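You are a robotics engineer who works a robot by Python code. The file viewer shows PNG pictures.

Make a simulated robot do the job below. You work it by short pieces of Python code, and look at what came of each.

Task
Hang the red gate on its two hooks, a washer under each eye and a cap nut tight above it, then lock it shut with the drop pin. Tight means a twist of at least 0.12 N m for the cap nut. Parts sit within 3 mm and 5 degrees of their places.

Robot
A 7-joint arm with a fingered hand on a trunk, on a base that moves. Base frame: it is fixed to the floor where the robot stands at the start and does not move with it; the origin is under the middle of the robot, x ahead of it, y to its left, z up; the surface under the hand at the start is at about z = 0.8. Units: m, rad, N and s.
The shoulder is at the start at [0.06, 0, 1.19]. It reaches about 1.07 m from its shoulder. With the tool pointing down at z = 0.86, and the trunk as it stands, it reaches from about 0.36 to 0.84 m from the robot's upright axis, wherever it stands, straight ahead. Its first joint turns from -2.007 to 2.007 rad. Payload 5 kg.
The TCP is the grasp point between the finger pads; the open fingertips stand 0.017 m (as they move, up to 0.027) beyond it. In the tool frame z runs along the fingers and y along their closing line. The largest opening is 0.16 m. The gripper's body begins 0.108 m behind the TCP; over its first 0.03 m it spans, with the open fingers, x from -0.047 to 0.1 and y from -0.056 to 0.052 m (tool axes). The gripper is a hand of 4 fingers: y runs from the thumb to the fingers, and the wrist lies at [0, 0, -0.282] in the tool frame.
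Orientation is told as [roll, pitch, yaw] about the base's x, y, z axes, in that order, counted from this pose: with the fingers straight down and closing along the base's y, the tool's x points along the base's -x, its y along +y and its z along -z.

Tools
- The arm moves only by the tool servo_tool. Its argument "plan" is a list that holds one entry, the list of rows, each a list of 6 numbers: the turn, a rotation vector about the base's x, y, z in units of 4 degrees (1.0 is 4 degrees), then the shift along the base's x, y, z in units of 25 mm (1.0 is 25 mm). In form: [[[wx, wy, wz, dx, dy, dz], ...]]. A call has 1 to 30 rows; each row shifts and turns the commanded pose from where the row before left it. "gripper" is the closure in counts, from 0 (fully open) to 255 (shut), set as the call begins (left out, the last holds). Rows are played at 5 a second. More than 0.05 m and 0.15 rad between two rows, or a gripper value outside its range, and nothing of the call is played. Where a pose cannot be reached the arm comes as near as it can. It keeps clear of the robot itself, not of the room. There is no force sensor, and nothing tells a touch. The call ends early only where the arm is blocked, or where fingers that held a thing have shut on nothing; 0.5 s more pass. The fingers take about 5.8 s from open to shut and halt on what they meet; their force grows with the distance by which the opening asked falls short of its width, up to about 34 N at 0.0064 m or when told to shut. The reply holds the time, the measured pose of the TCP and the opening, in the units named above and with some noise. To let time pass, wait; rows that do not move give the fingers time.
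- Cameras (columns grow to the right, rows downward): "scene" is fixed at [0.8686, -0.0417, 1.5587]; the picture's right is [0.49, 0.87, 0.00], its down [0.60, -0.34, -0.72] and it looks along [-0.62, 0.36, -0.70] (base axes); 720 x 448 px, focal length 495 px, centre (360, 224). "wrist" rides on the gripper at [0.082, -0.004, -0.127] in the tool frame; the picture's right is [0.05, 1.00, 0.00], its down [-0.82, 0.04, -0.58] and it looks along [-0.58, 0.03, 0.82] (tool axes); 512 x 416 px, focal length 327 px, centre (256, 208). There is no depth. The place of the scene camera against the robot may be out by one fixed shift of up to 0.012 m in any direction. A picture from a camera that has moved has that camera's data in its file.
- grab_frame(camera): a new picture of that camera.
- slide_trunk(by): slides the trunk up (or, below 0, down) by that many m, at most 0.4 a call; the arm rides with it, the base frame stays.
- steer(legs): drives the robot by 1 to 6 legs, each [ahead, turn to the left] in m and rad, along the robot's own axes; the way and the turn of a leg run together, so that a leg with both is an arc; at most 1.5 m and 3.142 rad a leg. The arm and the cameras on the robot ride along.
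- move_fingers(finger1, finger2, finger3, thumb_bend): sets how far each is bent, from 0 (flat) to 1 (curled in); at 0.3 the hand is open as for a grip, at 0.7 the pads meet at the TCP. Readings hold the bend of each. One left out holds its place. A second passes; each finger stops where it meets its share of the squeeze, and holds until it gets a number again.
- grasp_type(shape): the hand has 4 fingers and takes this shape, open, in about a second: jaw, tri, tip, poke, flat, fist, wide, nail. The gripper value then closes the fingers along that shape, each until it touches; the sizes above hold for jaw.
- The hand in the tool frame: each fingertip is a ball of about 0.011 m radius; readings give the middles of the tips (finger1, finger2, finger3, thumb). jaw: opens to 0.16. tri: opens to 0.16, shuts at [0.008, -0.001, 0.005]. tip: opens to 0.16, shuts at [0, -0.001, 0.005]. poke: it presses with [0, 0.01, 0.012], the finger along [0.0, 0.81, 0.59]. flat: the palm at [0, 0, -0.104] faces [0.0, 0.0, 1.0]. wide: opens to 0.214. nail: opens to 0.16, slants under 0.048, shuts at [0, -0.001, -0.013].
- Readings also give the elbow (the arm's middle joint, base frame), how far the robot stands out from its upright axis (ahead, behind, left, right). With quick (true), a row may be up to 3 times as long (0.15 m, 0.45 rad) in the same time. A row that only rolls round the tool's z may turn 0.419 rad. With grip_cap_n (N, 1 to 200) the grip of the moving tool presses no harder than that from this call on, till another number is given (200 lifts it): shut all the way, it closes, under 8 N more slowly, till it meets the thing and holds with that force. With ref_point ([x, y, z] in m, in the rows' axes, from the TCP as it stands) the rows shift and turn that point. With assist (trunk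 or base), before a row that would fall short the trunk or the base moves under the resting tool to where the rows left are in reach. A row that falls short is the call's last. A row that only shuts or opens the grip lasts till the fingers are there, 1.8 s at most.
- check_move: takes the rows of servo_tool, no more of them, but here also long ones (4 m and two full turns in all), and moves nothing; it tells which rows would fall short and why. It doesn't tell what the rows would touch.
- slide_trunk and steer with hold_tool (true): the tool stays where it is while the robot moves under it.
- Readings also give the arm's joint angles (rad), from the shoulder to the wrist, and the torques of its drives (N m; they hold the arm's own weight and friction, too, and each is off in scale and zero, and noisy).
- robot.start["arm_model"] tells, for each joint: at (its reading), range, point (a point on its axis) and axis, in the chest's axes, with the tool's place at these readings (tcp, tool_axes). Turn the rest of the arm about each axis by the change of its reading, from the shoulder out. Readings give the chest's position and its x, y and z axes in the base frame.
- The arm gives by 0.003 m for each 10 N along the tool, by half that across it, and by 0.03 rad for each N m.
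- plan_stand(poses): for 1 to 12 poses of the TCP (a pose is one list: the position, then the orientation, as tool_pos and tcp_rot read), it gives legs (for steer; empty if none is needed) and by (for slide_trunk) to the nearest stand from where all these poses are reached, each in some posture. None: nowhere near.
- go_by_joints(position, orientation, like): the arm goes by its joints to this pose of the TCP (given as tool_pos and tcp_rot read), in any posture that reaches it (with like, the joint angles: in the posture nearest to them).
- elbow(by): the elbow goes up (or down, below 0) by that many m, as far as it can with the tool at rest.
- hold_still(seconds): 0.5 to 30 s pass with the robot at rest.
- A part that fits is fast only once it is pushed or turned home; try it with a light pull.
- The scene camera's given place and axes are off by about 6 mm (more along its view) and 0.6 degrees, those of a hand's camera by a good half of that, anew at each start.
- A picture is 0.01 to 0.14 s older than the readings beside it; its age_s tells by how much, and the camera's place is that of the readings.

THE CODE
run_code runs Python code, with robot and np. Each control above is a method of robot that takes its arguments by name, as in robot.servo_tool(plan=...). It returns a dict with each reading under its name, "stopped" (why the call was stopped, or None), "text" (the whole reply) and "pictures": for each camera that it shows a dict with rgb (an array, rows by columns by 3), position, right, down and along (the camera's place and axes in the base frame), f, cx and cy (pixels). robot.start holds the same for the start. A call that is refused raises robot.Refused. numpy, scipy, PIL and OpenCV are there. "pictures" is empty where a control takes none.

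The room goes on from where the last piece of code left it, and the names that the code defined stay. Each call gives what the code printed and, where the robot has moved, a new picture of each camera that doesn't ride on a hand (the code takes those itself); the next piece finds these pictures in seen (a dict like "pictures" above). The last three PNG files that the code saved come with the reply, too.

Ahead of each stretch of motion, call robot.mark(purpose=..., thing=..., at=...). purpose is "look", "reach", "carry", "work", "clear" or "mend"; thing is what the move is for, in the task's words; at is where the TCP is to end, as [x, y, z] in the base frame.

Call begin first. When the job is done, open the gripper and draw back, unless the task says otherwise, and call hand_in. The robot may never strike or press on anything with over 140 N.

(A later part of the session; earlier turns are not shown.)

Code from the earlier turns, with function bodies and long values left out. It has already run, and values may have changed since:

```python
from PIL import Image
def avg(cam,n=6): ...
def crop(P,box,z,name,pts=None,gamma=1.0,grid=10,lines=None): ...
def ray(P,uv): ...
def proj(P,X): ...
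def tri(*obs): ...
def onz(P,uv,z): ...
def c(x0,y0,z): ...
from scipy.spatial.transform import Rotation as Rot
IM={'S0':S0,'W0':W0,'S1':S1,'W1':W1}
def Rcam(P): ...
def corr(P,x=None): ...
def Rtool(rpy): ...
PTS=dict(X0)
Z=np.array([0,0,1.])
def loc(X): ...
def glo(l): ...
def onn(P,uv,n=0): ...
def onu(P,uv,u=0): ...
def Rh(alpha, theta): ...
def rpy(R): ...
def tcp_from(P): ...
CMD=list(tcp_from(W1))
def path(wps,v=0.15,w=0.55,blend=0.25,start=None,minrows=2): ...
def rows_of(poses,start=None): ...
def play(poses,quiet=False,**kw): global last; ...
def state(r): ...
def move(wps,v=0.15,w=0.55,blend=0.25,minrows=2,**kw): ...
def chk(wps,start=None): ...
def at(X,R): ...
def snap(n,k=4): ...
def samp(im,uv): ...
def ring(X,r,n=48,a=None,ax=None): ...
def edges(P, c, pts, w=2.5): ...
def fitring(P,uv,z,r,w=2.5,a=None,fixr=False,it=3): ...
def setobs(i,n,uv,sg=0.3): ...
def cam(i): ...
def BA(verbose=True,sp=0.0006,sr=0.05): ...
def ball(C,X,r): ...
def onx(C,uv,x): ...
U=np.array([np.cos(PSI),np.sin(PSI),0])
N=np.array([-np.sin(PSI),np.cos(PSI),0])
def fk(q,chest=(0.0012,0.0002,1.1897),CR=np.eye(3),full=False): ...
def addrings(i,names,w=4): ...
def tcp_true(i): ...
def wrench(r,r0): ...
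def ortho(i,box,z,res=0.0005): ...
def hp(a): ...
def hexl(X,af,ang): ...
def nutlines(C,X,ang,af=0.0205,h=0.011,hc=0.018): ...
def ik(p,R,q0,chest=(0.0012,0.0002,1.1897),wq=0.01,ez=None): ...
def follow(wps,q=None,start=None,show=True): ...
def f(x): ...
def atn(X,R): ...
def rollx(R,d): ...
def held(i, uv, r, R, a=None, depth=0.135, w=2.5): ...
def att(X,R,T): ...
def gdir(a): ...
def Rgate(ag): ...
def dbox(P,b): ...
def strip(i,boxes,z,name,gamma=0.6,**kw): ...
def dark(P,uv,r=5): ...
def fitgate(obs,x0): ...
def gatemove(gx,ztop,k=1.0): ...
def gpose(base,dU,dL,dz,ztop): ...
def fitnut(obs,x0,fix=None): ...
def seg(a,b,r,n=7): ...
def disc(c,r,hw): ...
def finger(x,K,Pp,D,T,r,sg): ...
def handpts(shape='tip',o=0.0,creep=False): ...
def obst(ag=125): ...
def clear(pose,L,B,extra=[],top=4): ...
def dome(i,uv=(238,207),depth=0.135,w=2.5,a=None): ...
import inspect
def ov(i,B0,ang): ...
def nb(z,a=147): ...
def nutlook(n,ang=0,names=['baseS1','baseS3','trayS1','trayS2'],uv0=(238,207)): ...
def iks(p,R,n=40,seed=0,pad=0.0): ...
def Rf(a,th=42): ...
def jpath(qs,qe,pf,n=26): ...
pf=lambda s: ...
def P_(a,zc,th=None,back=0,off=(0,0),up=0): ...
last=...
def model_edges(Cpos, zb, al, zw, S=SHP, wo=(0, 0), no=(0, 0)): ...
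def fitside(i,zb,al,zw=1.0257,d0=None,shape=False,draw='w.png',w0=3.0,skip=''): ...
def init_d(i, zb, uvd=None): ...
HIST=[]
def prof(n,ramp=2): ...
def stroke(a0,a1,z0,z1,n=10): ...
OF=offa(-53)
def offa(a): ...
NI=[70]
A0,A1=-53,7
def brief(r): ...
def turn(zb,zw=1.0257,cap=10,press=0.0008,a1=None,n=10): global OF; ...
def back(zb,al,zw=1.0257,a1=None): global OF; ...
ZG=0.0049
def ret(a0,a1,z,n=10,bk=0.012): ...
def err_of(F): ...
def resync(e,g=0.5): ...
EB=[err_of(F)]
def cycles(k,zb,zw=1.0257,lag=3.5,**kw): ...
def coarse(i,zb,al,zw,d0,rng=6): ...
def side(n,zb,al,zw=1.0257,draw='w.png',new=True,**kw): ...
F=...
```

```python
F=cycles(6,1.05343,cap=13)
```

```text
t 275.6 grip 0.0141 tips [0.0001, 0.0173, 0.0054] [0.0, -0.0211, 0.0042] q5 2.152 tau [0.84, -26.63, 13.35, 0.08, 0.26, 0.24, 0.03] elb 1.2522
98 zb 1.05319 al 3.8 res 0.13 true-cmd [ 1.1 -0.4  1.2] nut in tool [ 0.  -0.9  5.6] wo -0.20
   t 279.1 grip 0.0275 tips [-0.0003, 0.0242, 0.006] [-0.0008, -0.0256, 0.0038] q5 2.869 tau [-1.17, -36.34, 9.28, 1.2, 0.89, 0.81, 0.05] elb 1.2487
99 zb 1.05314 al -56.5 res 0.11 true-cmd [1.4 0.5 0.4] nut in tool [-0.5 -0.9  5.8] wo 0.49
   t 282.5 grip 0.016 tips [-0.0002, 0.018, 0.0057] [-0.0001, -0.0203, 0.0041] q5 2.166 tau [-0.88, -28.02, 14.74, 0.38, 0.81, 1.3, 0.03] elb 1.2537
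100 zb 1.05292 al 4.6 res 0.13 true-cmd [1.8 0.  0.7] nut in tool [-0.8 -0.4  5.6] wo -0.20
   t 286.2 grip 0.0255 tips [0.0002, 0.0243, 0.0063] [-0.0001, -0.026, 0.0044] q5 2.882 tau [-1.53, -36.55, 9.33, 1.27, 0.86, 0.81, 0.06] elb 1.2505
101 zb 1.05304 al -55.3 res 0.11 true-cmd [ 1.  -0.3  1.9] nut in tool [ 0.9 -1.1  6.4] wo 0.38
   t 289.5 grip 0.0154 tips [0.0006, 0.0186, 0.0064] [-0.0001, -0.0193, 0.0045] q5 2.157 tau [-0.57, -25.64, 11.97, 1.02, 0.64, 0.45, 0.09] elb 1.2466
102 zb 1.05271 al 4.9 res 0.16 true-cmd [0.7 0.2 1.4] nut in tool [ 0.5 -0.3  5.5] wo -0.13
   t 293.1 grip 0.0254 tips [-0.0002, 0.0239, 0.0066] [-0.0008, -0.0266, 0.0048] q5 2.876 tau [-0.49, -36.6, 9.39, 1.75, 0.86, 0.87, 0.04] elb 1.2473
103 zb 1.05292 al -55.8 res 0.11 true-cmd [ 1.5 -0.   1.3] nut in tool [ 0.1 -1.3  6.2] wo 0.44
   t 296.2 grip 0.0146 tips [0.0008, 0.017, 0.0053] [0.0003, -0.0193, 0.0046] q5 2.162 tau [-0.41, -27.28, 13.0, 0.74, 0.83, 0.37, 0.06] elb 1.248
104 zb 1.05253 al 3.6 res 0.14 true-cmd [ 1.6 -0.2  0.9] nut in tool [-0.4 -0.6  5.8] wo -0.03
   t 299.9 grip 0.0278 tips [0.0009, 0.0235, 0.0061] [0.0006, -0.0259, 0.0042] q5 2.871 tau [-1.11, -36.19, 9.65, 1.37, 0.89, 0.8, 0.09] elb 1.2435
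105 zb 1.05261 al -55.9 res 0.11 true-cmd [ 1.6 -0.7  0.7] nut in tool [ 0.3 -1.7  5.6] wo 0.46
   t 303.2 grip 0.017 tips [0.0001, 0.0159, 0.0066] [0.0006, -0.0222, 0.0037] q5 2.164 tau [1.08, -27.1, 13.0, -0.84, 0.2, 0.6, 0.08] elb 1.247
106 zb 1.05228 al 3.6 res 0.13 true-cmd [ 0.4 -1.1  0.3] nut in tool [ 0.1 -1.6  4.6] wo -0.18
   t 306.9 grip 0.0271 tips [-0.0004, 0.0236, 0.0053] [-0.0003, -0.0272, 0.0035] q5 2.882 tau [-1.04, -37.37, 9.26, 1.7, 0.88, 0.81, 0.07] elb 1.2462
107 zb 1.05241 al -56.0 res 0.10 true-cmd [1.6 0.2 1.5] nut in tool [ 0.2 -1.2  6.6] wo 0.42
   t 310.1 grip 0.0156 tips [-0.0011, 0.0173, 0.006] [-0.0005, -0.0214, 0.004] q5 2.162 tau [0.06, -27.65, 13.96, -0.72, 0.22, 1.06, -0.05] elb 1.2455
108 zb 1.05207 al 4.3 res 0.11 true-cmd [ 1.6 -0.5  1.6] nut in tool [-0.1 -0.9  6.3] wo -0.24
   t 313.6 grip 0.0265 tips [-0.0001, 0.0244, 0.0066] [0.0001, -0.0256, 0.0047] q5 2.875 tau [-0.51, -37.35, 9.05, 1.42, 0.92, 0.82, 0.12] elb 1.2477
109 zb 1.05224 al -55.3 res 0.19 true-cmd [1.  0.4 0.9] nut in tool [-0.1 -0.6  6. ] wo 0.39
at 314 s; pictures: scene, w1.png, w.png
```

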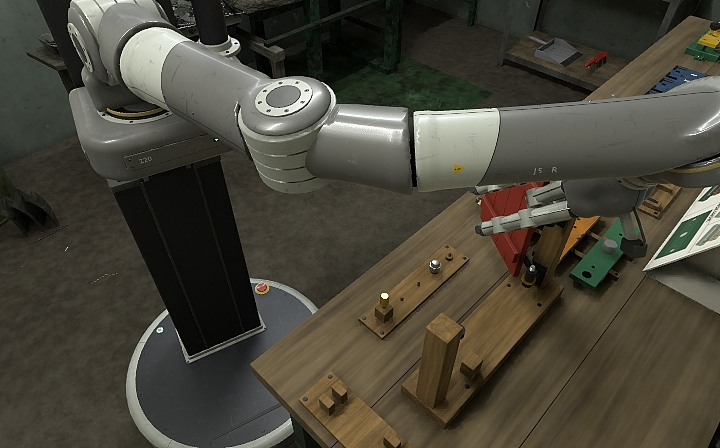

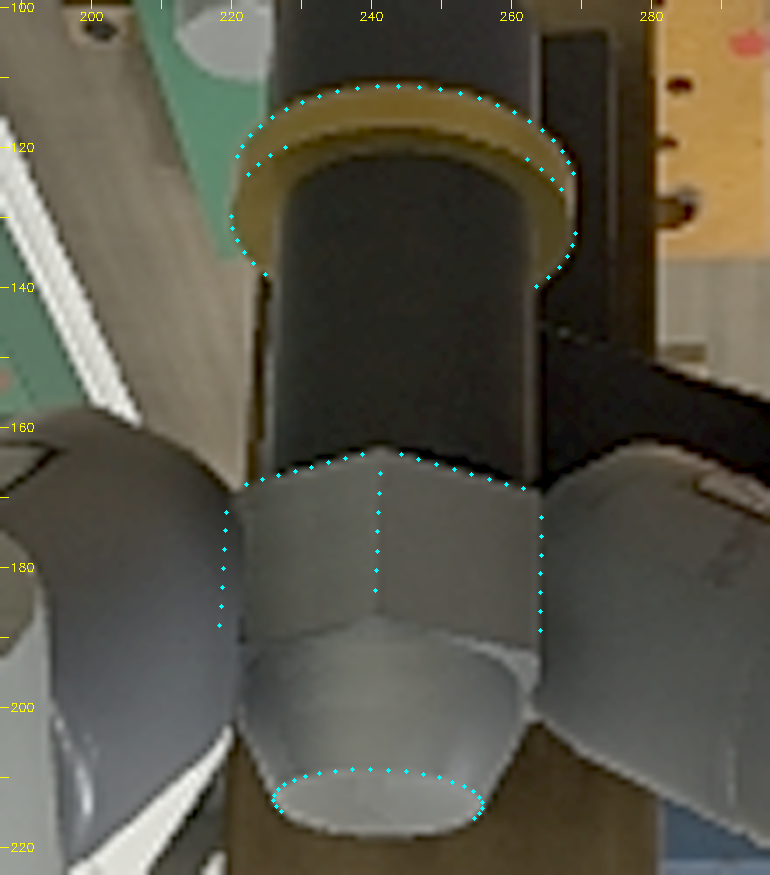

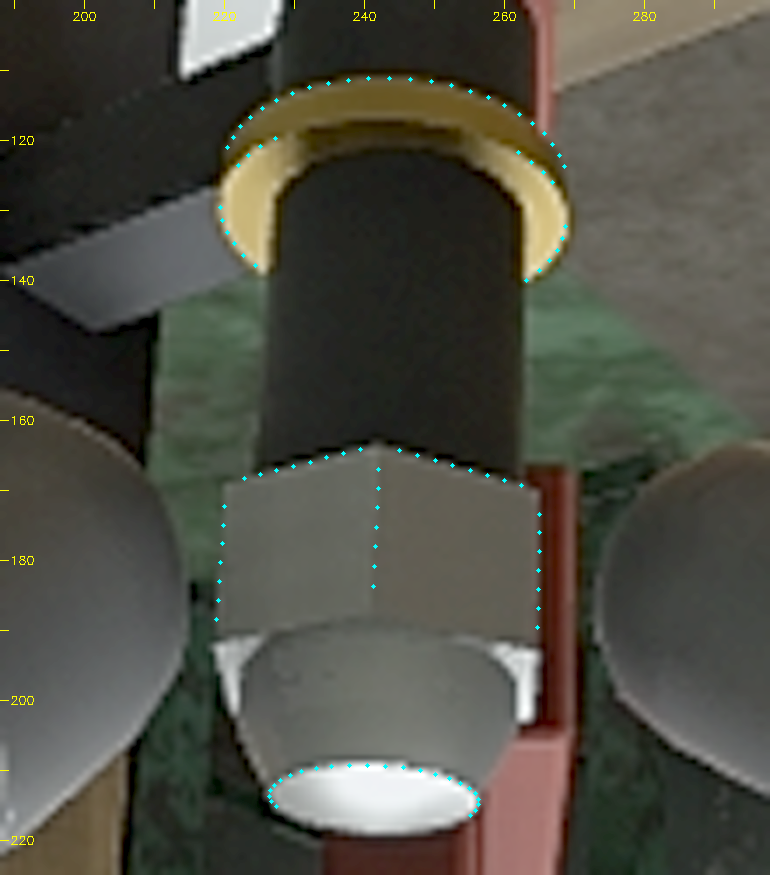

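```python
F=cycles(4,1.05218,cap=13)
crop(IM['W%d'%(NI[0]-1)],(0,0,512,416),2,'w2.png',gamma=0.7)
```

```text
t 316.8 grip 0.0164 tips [0.0002, 0.0164, 0.0069] [-0.0002, -0.021, 0.0038] q5 2.159 tau [0.04, -27.89, 13.79, 0.15, 0.55, 0.74, 0.05] elb 1.2471
110 zb 1.05195 al 4.3 res 0.11 true-cmd [ 1.4 -0.9  1. ] nut in tool [-0.4 -1.3  5.5] wo -0.26
   t 320.5 grip 0.0276 tips [-0.0003, 0.0235, 0.0061] [0.0004, -0.0268, 0.0045] q5 2.88 tau [0.08, -37.4, 9.32, 1.59, 0.94, 0.89, 0.02] elb 1.2476
111 zb 1.05198 al -55.8 res 0.16 true-cmd [1.3 0.2 0.4] nut in tool [-0.4 -1.   5.6] wo 0.50
   t 323.9 grip 0.0165 tips [0.0001, 0.0174, 0.006] [-0.0006, -0.0204, 0.0045] q5 2.155 tau [-0.07, -26.86, 12.46, -0.08, 0.6, 0.5, 0.08] elb 1.2508
112 zb 1.05162 al 3.1 res 0.11 true-cmd [ 1.2 -0.9  0.4] nut in tool [-0.5 -1.4  5.1] wo -0.23
   t 327.6 grip 0.0264 tips [-0.0007, 0.0242, 0.0062] [-0.0002, -0.0272, 0.0045] q5 2.864 tau [-0.62, -36.17, 9.41, 1.8, 0.89, 0.79, 0.1] elb 1.2458
113 zb 1.05175 al -57.1 res 0.11 true-cmd [ 1.9 -1.1  1. ] nut in tool [ 0.5 -2.2  5.8] wo 0.45
   t 331.0 grip 0.0163 tips [-0.0005, 0.0148, 0.004] [0.0003, -0.0234, 0.0046] q5 2.166 tau [3.43, -27.42, 11.46, -0.07, 0.49, -1.24, 0.22] elb 1.2457
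114 zb 1.05134 al 12.1 res 0.15 true-cmd [-3.9 -1.1  1. ] nut in tool [ 4.  -2.2  2.7] wo -0.17
halt after stroke
at 331 s; pictures: scene, w.png, w1.png, w2.png
```

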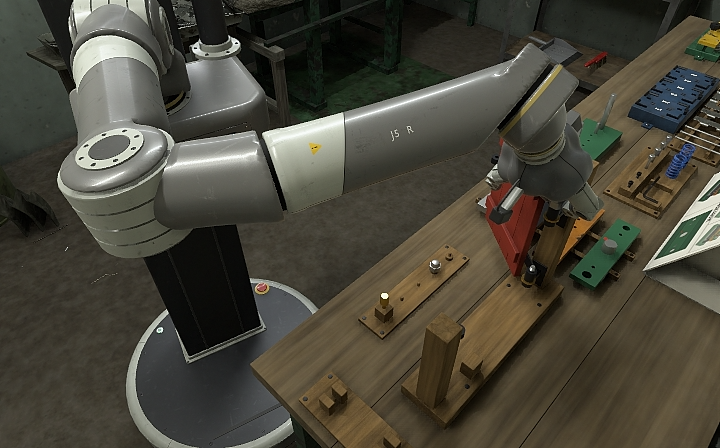

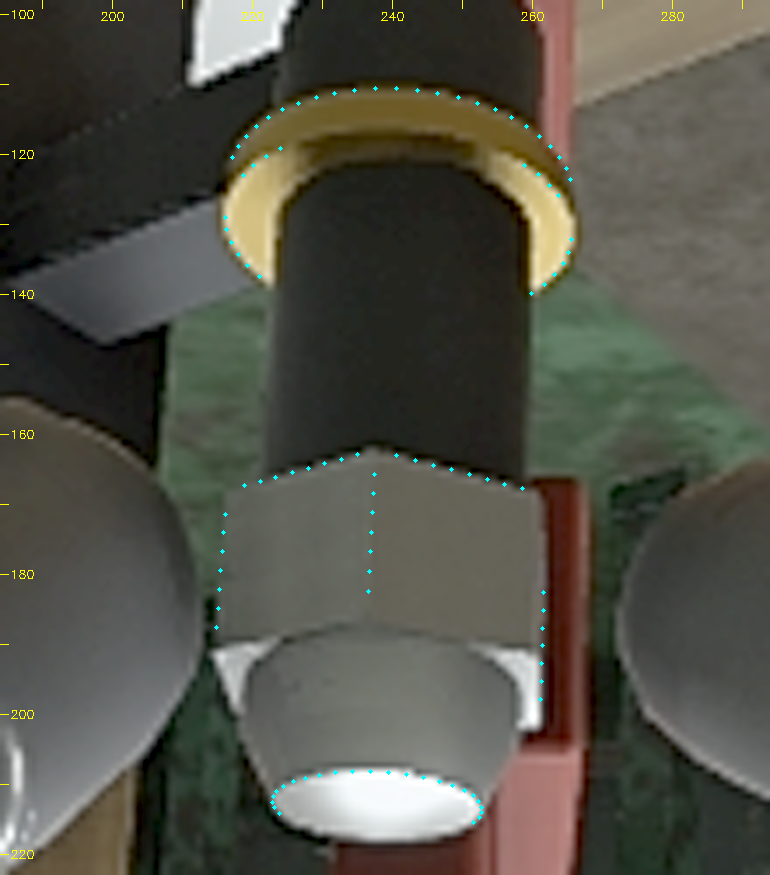

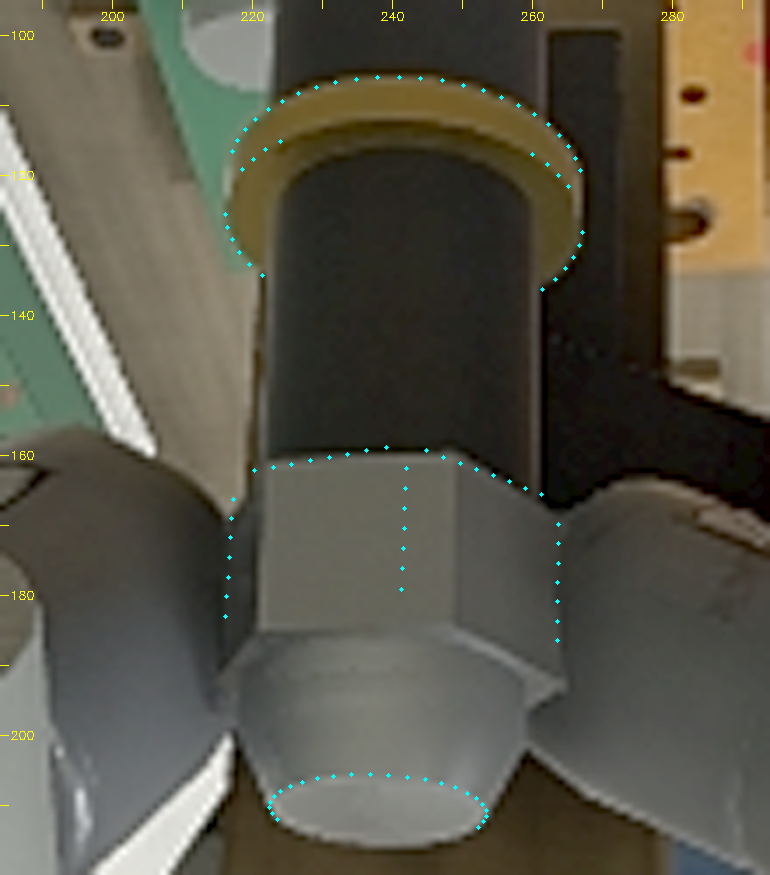

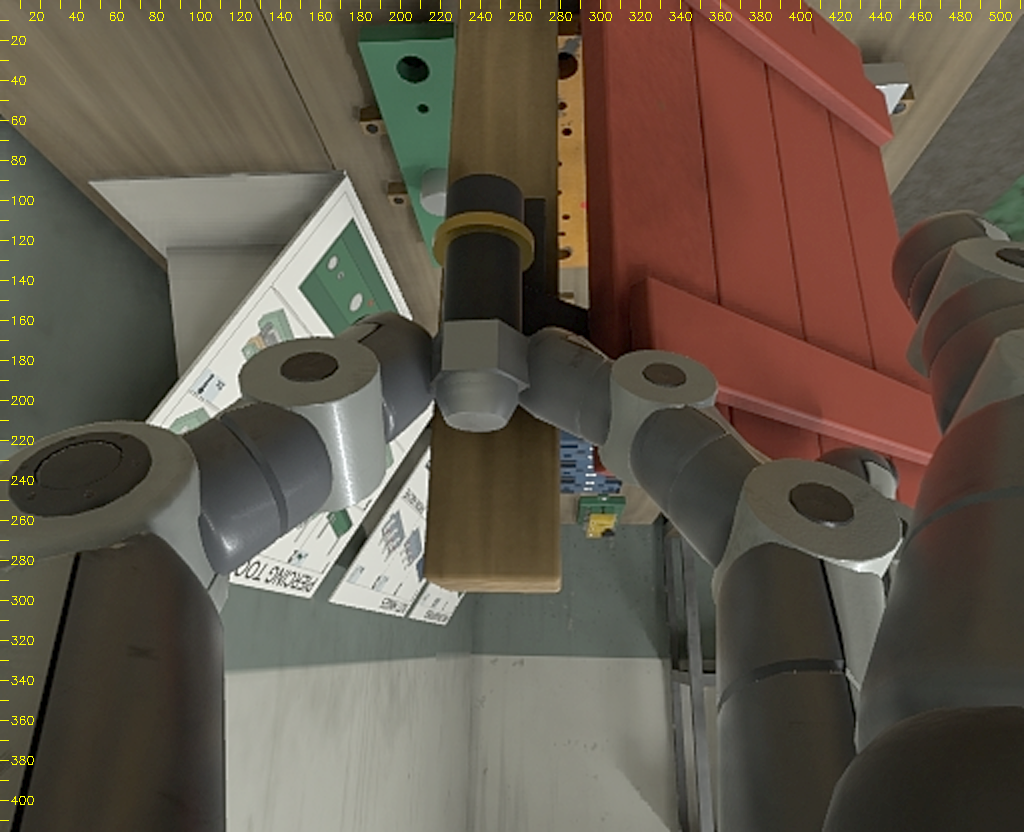

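```python
F=side(114,1.0516,-33,new=False,draw='w1.png')
g=robot.grab_frame(camera='scene');print(g.keys())
def gate_ov(i,ag):
    C=cam(i);d=gdir(ag);m=gdir(ag-90);H0=glo([0,0,0]);L_=[]
    for t in (0.0063,):
        L_.append(proj(C,np.array([H0+d*r_+m*t+Z*z for r_,z in ((0.037,0.84),(0.204,0.84),(0.204,1.075),(0.037,1.075),(0.037,0.84))])))
    return L_
IM['S114']=avg('scene',3)
crop(IM['S114'],(460,110,600,300),5,'s.png',gamma=0.7,lines=gate_ov('S114',125)+gate_ov('S114',120)+gate_ov('S114',115))
Image.fromarray(np.hstack([IM['W%d'%k]['rgb'][0:260,380:512] for k in (68,76,86,96,104,108,110,112,114)])).save('w2.png')
T=np.array([F_['r']['joint torques'] for n,F_ in HIST if 'r' in F_ and n%2==0]);print(T[:-1].mean(0),T[:-1].std(0),T[-1])
```

```text
114 zb 1.05158 al -32.5 res 0.12 true-cmd [-3.4 -1.2  1.4] nut in tool [ 3.7 -2.2  3.1] wo -0.21
dict_keys(['stopped', 'text', 'taken', 'pictures'])
[ -0.0782 -27.4514  13.5159   0.2609   0.4745   0.7291   0.0482] [0.6191 0.6754 0.8047 0.6688 0.1956 0.2857 0.0376] [  3.43 -27.42  11.46  -0.07   0.49  -1.24   0.22]
at 331 s; pictures: w1.png, s.png, w2.png
```

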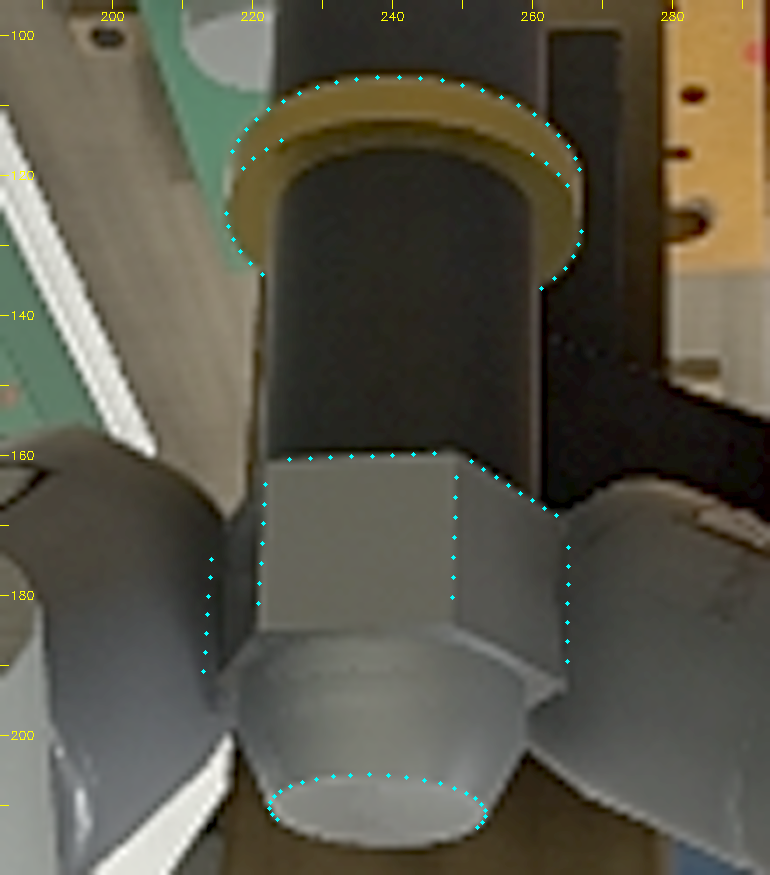

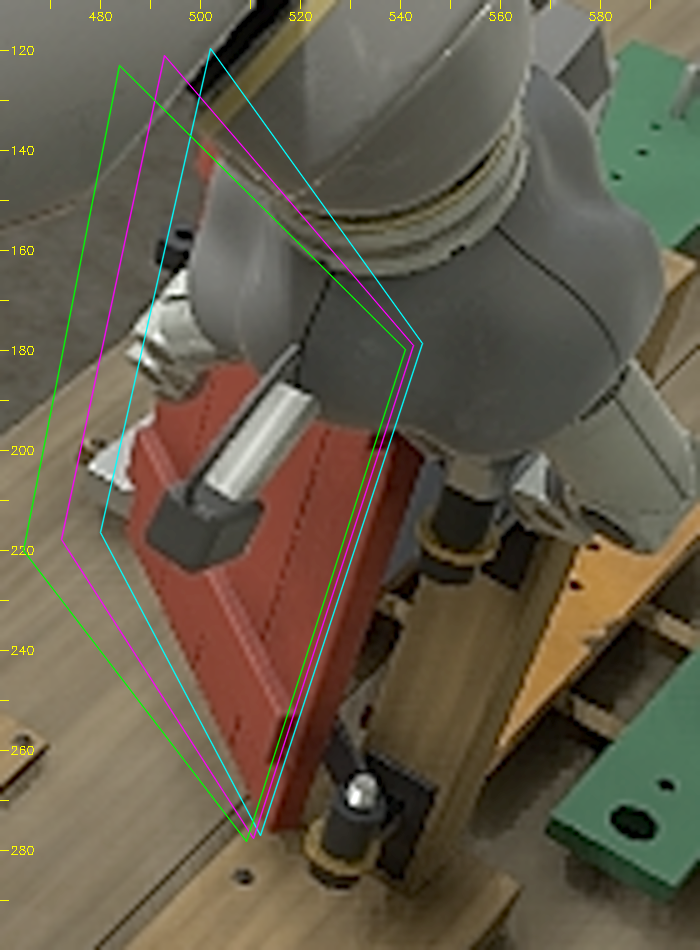

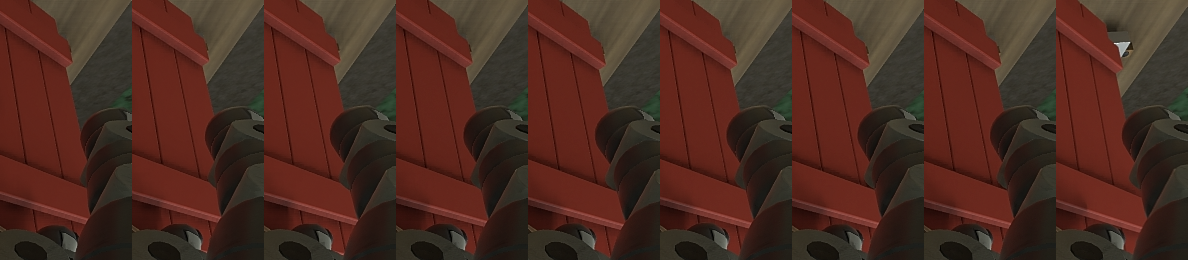

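```python
def twist(r,t0,X):
    p,R,P,A=fk(r['joint angles'],full=True);Xn=p+R@X
    J=np.array([np.r_[np.cross(A[i],Xn-P[i]),A[i][2]] for i in range(7)]);sg=np.array([.5,.5,.5,.5,.1,.1,.035])
    return np.linalg.lstsq(J/sg[:,None],(np.array(r['joint torques'])-t0)/sg,rcond=None)[0]
print('slip state F,T',twist(last,T[:-1].mean(0),F['nut']))
zb=1.0516;z=zb+ZG
ps=[(CMD[0].copy(),CMD[1].copy())]+ret(7,-30,z,n=7,bk=0.008)[2:]
r=play(ps,quiet=True,gripper=212);OF=offa(-30);brief(r);r0=r
F=side(115,zb,-32.5)
```

```text
slip state F,T [-1.5779 -9.8371 -0.6899 -0.1703]
   t 333.8 grip 0.0273 tips [-0.0001, 0.0233, 0.006] [0.0004, -0.0264, 0.004] q5 2.62 tau [-1.52, -33.4, 12.55, 1.04, 1.06, 0.82, 0.07] elb 1.2318
115 zb 1.05158 al -32.6 res 0.11 true-cmd [ 2.1 -1.2  1.2] nut in tool [ 0.1 -2.4  6.3] wo 0.19
at 334 s; pictures: scene, w.png
```

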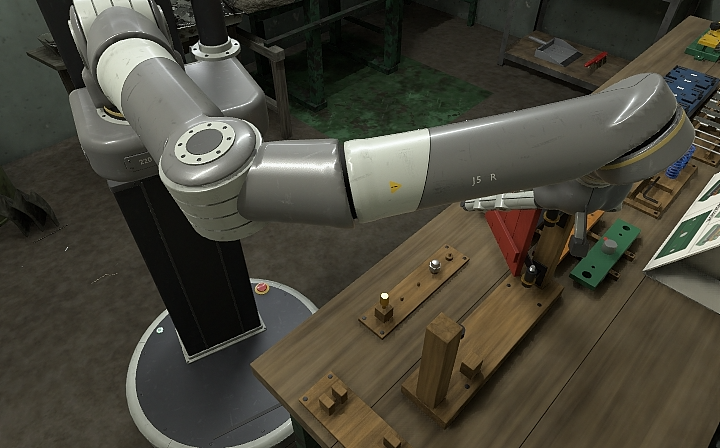

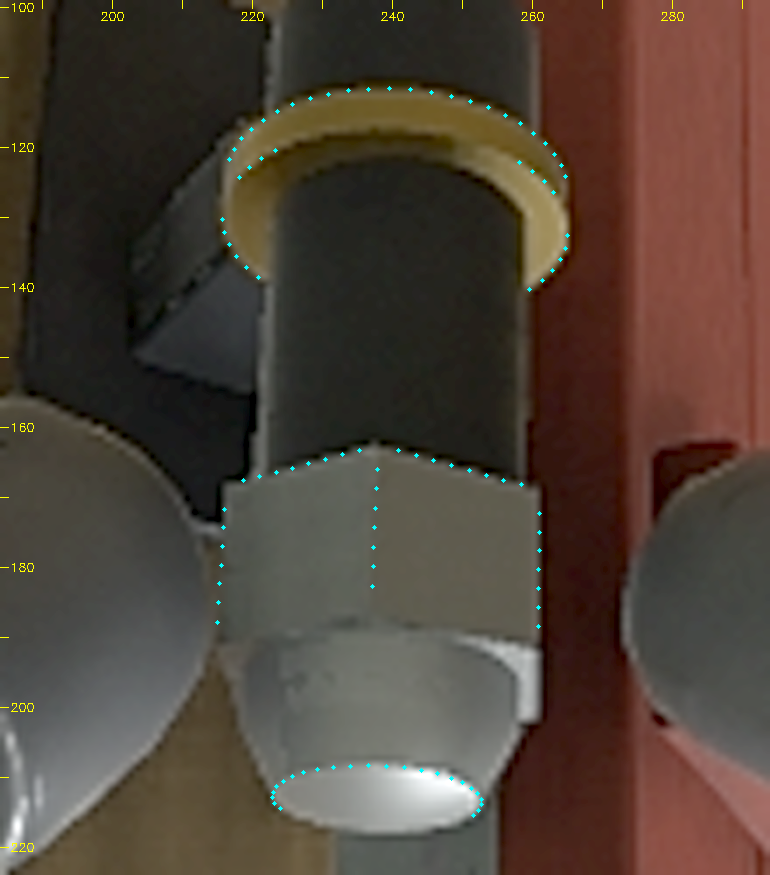

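```python
resync(err_of(F),0.6)
r=play([(CMD[0].copy(),CMD[1].copy())]+stroke(-30,-10,z-0.0002,z-0.0002,6),quiet=True,gripper=255,grip_cap_n=25);OF=offa(-10);brief(r);r1=r
F=side(116,zb,-30)
for a in (-33,-26,-20,-14): 
    G=fitside('W116',zb,a,d0=F['d'],draw=None);print(a,G['al'],G['res'])
```

```text
t 336.3 grip 0.0164 tips [0.0004, 0.0153, 0.0051] [-0.0003, -0.0231, 0.0038] q5 2.386 tau [-2.61, -29.15, 14.05, 1.43, 1.21, 2.19, 0.33] elb 1.2307
116 zb 1.05162 al -33.5 res 0.16 true-cmd [ 3.5 -0.7  1. ] nut in tool [-1.8 -1.8  7. ] wo 0.15
-33 -33.454844112717026 0.15862740719225188
-26 -33.473324856344234 0.15563199834744648
-20 -22.899532070361463 0.1775250582761124
-14 -5.496134512432964 0.19197619244135417
at 336 s; pictures: scene, w.png
```

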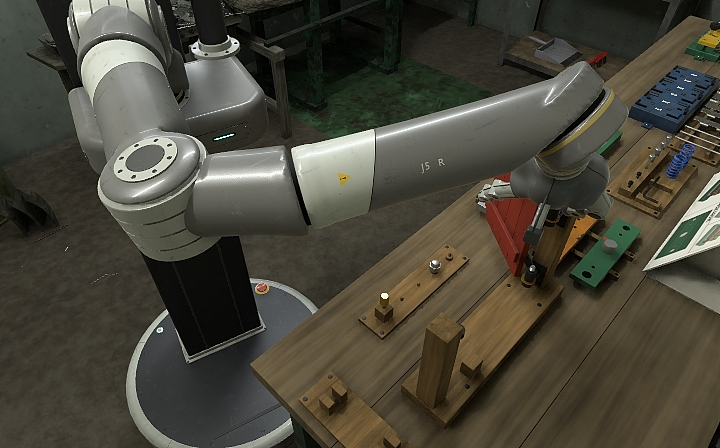

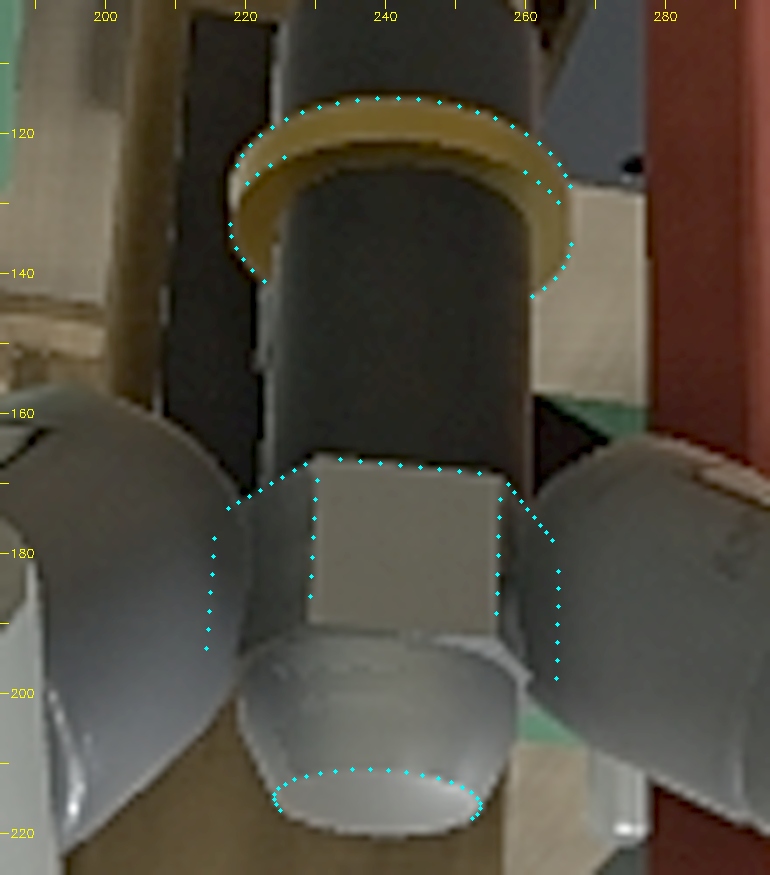

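```python
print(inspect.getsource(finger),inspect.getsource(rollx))
B=obst(128)
EX=[('colU',(0.0095,1.013,1.052)),('washU',(0.0125,1.0257,1.029)),('nutU',(0.0117,1.051,1.074))]
ln=np.array([0,0.0379,0.0019]);ln/=np.linalg.norm(ln)
QL=Rot.align_vectors([[0,1,0]],[ln])[0].as_matrix()
def Rl(a,th): return Rh(a+180,-th)@QL
print(Rl(-30,32)@ln,Rh(150,-32)[:,1])
TQ=np.array([0,-0.0009,0.005])
XA=glo([0.0515,-0.1598,0.8238])
for th in (28,30,32,35):
    for a in (-30,30):
        print('pick',th,a,clear(att(XA,Rl(a,th),TQ),handpts('tip',0.008),B,top=3),clear(att(XA,Rl(a,th),TQ),handpts('tip',0.0,True),B,top=3))
    for a in (-56,-53,-50,-20,4):
        print('  low',th,a,clear(att(glo([0,0,0.912]),Rl(a,th),TQ),handpts('tip',0.0,True),B,EX,top=6))
```

```text
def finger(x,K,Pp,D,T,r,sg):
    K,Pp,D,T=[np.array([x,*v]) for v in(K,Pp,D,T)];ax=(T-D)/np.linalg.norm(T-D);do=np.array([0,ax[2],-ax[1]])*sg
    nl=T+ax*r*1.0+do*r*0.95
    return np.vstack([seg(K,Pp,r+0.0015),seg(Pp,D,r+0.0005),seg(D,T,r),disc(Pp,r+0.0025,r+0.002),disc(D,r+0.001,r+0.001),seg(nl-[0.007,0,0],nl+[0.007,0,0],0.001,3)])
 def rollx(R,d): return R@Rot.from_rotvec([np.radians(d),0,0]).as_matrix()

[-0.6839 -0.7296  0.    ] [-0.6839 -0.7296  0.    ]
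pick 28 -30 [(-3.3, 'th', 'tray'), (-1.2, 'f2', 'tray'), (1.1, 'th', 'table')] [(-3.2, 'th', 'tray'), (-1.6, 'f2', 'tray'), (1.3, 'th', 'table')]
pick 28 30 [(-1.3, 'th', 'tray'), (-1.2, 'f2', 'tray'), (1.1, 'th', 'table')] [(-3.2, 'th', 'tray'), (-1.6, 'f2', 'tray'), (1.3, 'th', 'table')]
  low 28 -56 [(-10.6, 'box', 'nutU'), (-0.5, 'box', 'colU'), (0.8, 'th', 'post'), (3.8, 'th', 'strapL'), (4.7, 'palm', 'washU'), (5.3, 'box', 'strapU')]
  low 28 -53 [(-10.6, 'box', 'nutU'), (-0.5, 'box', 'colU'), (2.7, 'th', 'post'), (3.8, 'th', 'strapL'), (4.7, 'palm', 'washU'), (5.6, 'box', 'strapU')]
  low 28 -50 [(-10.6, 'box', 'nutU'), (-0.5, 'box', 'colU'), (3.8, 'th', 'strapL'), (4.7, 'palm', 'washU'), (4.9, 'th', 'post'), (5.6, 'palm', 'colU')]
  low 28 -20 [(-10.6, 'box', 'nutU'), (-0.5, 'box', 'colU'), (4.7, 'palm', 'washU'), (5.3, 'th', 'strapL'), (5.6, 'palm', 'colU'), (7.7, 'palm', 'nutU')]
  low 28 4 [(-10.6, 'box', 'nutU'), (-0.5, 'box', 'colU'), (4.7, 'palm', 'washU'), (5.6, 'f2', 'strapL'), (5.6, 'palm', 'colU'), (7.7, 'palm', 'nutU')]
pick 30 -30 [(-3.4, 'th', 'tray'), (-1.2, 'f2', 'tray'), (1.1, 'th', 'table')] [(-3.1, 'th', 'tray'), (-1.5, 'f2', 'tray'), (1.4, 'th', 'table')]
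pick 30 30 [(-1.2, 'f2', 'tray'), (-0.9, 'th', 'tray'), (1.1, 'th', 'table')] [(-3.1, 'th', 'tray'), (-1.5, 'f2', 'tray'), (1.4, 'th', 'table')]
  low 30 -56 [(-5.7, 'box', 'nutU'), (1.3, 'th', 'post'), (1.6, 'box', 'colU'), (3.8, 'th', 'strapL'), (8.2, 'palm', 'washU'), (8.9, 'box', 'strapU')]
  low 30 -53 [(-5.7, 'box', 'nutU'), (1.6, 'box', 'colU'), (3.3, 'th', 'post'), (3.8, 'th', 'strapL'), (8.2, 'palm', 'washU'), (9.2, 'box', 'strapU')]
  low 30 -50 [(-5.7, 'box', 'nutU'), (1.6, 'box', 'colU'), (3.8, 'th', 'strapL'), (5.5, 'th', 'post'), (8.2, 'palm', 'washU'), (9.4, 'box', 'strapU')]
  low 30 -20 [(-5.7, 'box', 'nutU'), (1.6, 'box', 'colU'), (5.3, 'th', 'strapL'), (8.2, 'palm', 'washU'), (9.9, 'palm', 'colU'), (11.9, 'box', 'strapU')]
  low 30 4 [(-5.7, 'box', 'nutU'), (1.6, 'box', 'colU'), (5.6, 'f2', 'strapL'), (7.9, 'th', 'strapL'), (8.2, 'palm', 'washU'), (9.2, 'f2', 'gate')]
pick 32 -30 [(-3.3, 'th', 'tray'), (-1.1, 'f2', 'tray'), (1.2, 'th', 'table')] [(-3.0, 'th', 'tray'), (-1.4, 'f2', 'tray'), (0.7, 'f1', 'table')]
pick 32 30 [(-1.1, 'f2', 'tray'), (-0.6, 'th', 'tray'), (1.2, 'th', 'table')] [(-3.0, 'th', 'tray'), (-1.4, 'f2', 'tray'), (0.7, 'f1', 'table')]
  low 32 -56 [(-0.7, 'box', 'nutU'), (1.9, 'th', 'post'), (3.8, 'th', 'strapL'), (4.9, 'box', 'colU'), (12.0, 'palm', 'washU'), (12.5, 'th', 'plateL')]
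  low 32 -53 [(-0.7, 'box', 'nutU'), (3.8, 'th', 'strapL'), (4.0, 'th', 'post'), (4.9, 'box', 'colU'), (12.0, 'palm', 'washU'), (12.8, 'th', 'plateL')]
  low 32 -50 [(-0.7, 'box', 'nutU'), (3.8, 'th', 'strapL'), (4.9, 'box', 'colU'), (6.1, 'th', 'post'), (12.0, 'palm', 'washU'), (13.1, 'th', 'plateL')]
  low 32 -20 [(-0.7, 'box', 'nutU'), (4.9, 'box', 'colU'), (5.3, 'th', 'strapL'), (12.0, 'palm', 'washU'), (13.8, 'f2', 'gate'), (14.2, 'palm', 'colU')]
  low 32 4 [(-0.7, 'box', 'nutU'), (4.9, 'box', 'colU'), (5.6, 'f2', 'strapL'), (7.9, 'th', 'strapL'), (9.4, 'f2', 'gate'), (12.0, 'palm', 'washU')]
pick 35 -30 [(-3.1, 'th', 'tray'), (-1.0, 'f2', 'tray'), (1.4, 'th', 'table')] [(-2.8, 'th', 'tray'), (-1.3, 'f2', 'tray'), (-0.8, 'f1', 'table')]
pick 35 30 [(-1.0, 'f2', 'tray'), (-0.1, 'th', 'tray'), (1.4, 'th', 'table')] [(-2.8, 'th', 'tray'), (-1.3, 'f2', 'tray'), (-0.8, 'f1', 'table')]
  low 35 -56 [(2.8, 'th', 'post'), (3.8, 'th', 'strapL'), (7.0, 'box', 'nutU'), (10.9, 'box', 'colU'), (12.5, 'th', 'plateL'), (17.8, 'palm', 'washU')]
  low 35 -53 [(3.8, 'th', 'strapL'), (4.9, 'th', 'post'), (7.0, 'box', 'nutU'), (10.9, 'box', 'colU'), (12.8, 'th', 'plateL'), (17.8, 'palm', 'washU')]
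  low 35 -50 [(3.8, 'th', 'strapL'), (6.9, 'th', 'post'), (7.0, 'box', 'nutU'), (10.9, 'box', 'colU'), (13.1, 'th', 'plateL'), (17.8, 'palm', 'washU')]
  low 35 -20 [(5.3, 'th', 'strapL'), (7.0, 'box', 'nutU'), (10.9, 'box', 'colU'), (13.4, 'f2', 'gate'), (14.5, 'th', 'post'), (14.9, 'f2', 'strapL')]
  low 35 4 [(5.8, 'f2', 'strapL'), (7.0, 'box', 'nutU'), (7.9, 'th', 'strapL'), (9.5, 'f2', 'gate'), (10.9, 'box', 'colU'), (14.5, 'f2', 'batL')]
at 336 s; pictures: none, as the robot has not moved
```

```python
XA=glo([0.0515,-0.1598,0.8255]);RA=Rl(-30,40);pA=att(XA,RA,TQ)[0]
ws=[P_(-12,z,back=0.04),(glo([0.07,-0.07,1.02]),Rl(-20,37)),(pA-0.07*RA[:,2]+0.015*Z,RA),(pA-0.025*RA[:,2],RA)]
ps=path(ws,v=0.14,blend=0.3)
cl=[clear(p,handpts('tip',0.009),B,EX[:2],top=1)[0] for p in ps];print(cl)
low=[att(glo([0.02,-0.01,0.94]),Rl(-45,40),TQ)]+[att(glo([0,0,0.912]),Rl(a,40),TQ) for a in (-53,-23,7,-23,-53)]
t=chk(ws+[(pA,RA)]+low)['text']
for p,R in low: print(round(np.linalg.norm(p-0.282*R[:,2]-np.array([0.06,0,1.24])),3),clear((p,R),handpts('tip',0.006),B,EX,top=4))
if t.startswith('every') and min(c_[0] for c_ in cl)>1:
    robot.mark(purpose='clear',thing='cap nut on the upper hook',at=[float(v) for v in ws[0][0]])
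    r=play([(CMD[0].copy(),CMD[1].copy())],quiet=True,gripper=202)
    robot.mark(purpose='reach',thing='cap nut for the lower hook',at=[float(v) for v in pA])
    r=play(ps)
    snap(117)
    crop(IM['W117'],(0,0,512,416),2,'w2.png',gamma=0.7,pts=[proj(cam('W117'),PTS[k]) for k in ('trayS1','trayS2')])
    crop(IM['W117'],(185,85,295,210),8,'w.png',gamma=0.7,lines=[proj(cam('W117'),hexl(glo([0.0515,-0.1598,zz]),0.02015,0)) for zz in (0.817,0.8282)])
    crop(IM['S117'],(520,175,585,235),14,'s.png',gamma=0.7)
```

```text
[(8.8, 'th', 'colU'), (13.8, 'th', 'colU'), (15.7, 'th', 'colU'), (11.2, 'th', 'colU'), (8.7, 'th', 'colU'), (21.6, 'th', 'washU'), (35.2, 'th', 'washU'), (41.7, 'cam', 'postL'), (20.4, 'cam', 'postL'), (10.7, 'cam', 'postL'), (13.0, 'cam', 'postL'), (18.6, 'cam', 'keeper'), (16.1, 'wrist', 'postL'), (10.9, 'wrist', 'postL'), (8.0, 'wrist', 'postL'), (7.4, 'wrist', 'postL')]
every row is in reach
fingertips at the last pose, as now bent (base frame): [[0.508, 0.381, 0.898], [0.511, 0.469, 0.913], [0.465, 0.397, 0.937], [0.524, 0.506, 0.912]]
0.738 [(22.3, 'th', 'strapL'), (23.8, 'th', 'post'), (28.1, 'th', 'gate'), (30.1, 'box', 'nutU')]
0.777 [(2.9, 'th', 'post'), (8.0, 'th', 'strapL'), (8.4, 'th', 'plateL'), (19.7, 'box', 'nutU')]
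0.692 [(9.3, 'th', 'strapL'), (11.0, 'th', 'post'), (13.5, 'f2', 'gate'), (13.7, 'f2', 'batL')]
0.598 [(5.4, 'f2', 'gate'), (7.9, 'f2', 'strapL'), (9.5, 'f2', 'batL'), (12.7, 'th', 'strapL')]
0.692 [(9.3, 'th', 'strapL'), (11.0, 'th', 'post'), (13.5, 'f2', 'gate'), (13.7, 'f2', 'batL')]
0.777 [(2.9, 'th', 'post'), (8.0, 'th', 'strapL'), (8.4, 'th', 'plateL'), (19.7, 'box', 'nutU')]
t 341.3 tcp loc [ 0.0678 -0.1488  0.8482] err mm [ 0.8  0.4 -0.3] rot err deg [0.07 0.11 0.09] read-cam [ 0.7 -0.9  0.1]
  grip 0.0349 bend [0.02, 0.62, 0.01, 0.61] tips [[0.0295, 0.1232, -0.0124], [0.0003, 0.0271, 0.0058], [-0.0298, 0.1241, -0.014], [0.0006, -0.03, 0.0041]] 
  q [0.408, 1.929, 1.457, 1.705, 2.297, -1.485, 0.791] tau [-0.5, -23.15, 12.67, 4.64, 1.05, 0.99, 0.2] elbow [0.4074, -0.1082, 1.1019] chest [-0.0, 0.0001, 1.2411]
at 341 s; pictures: scene, w2.png, w.png, s.png
```

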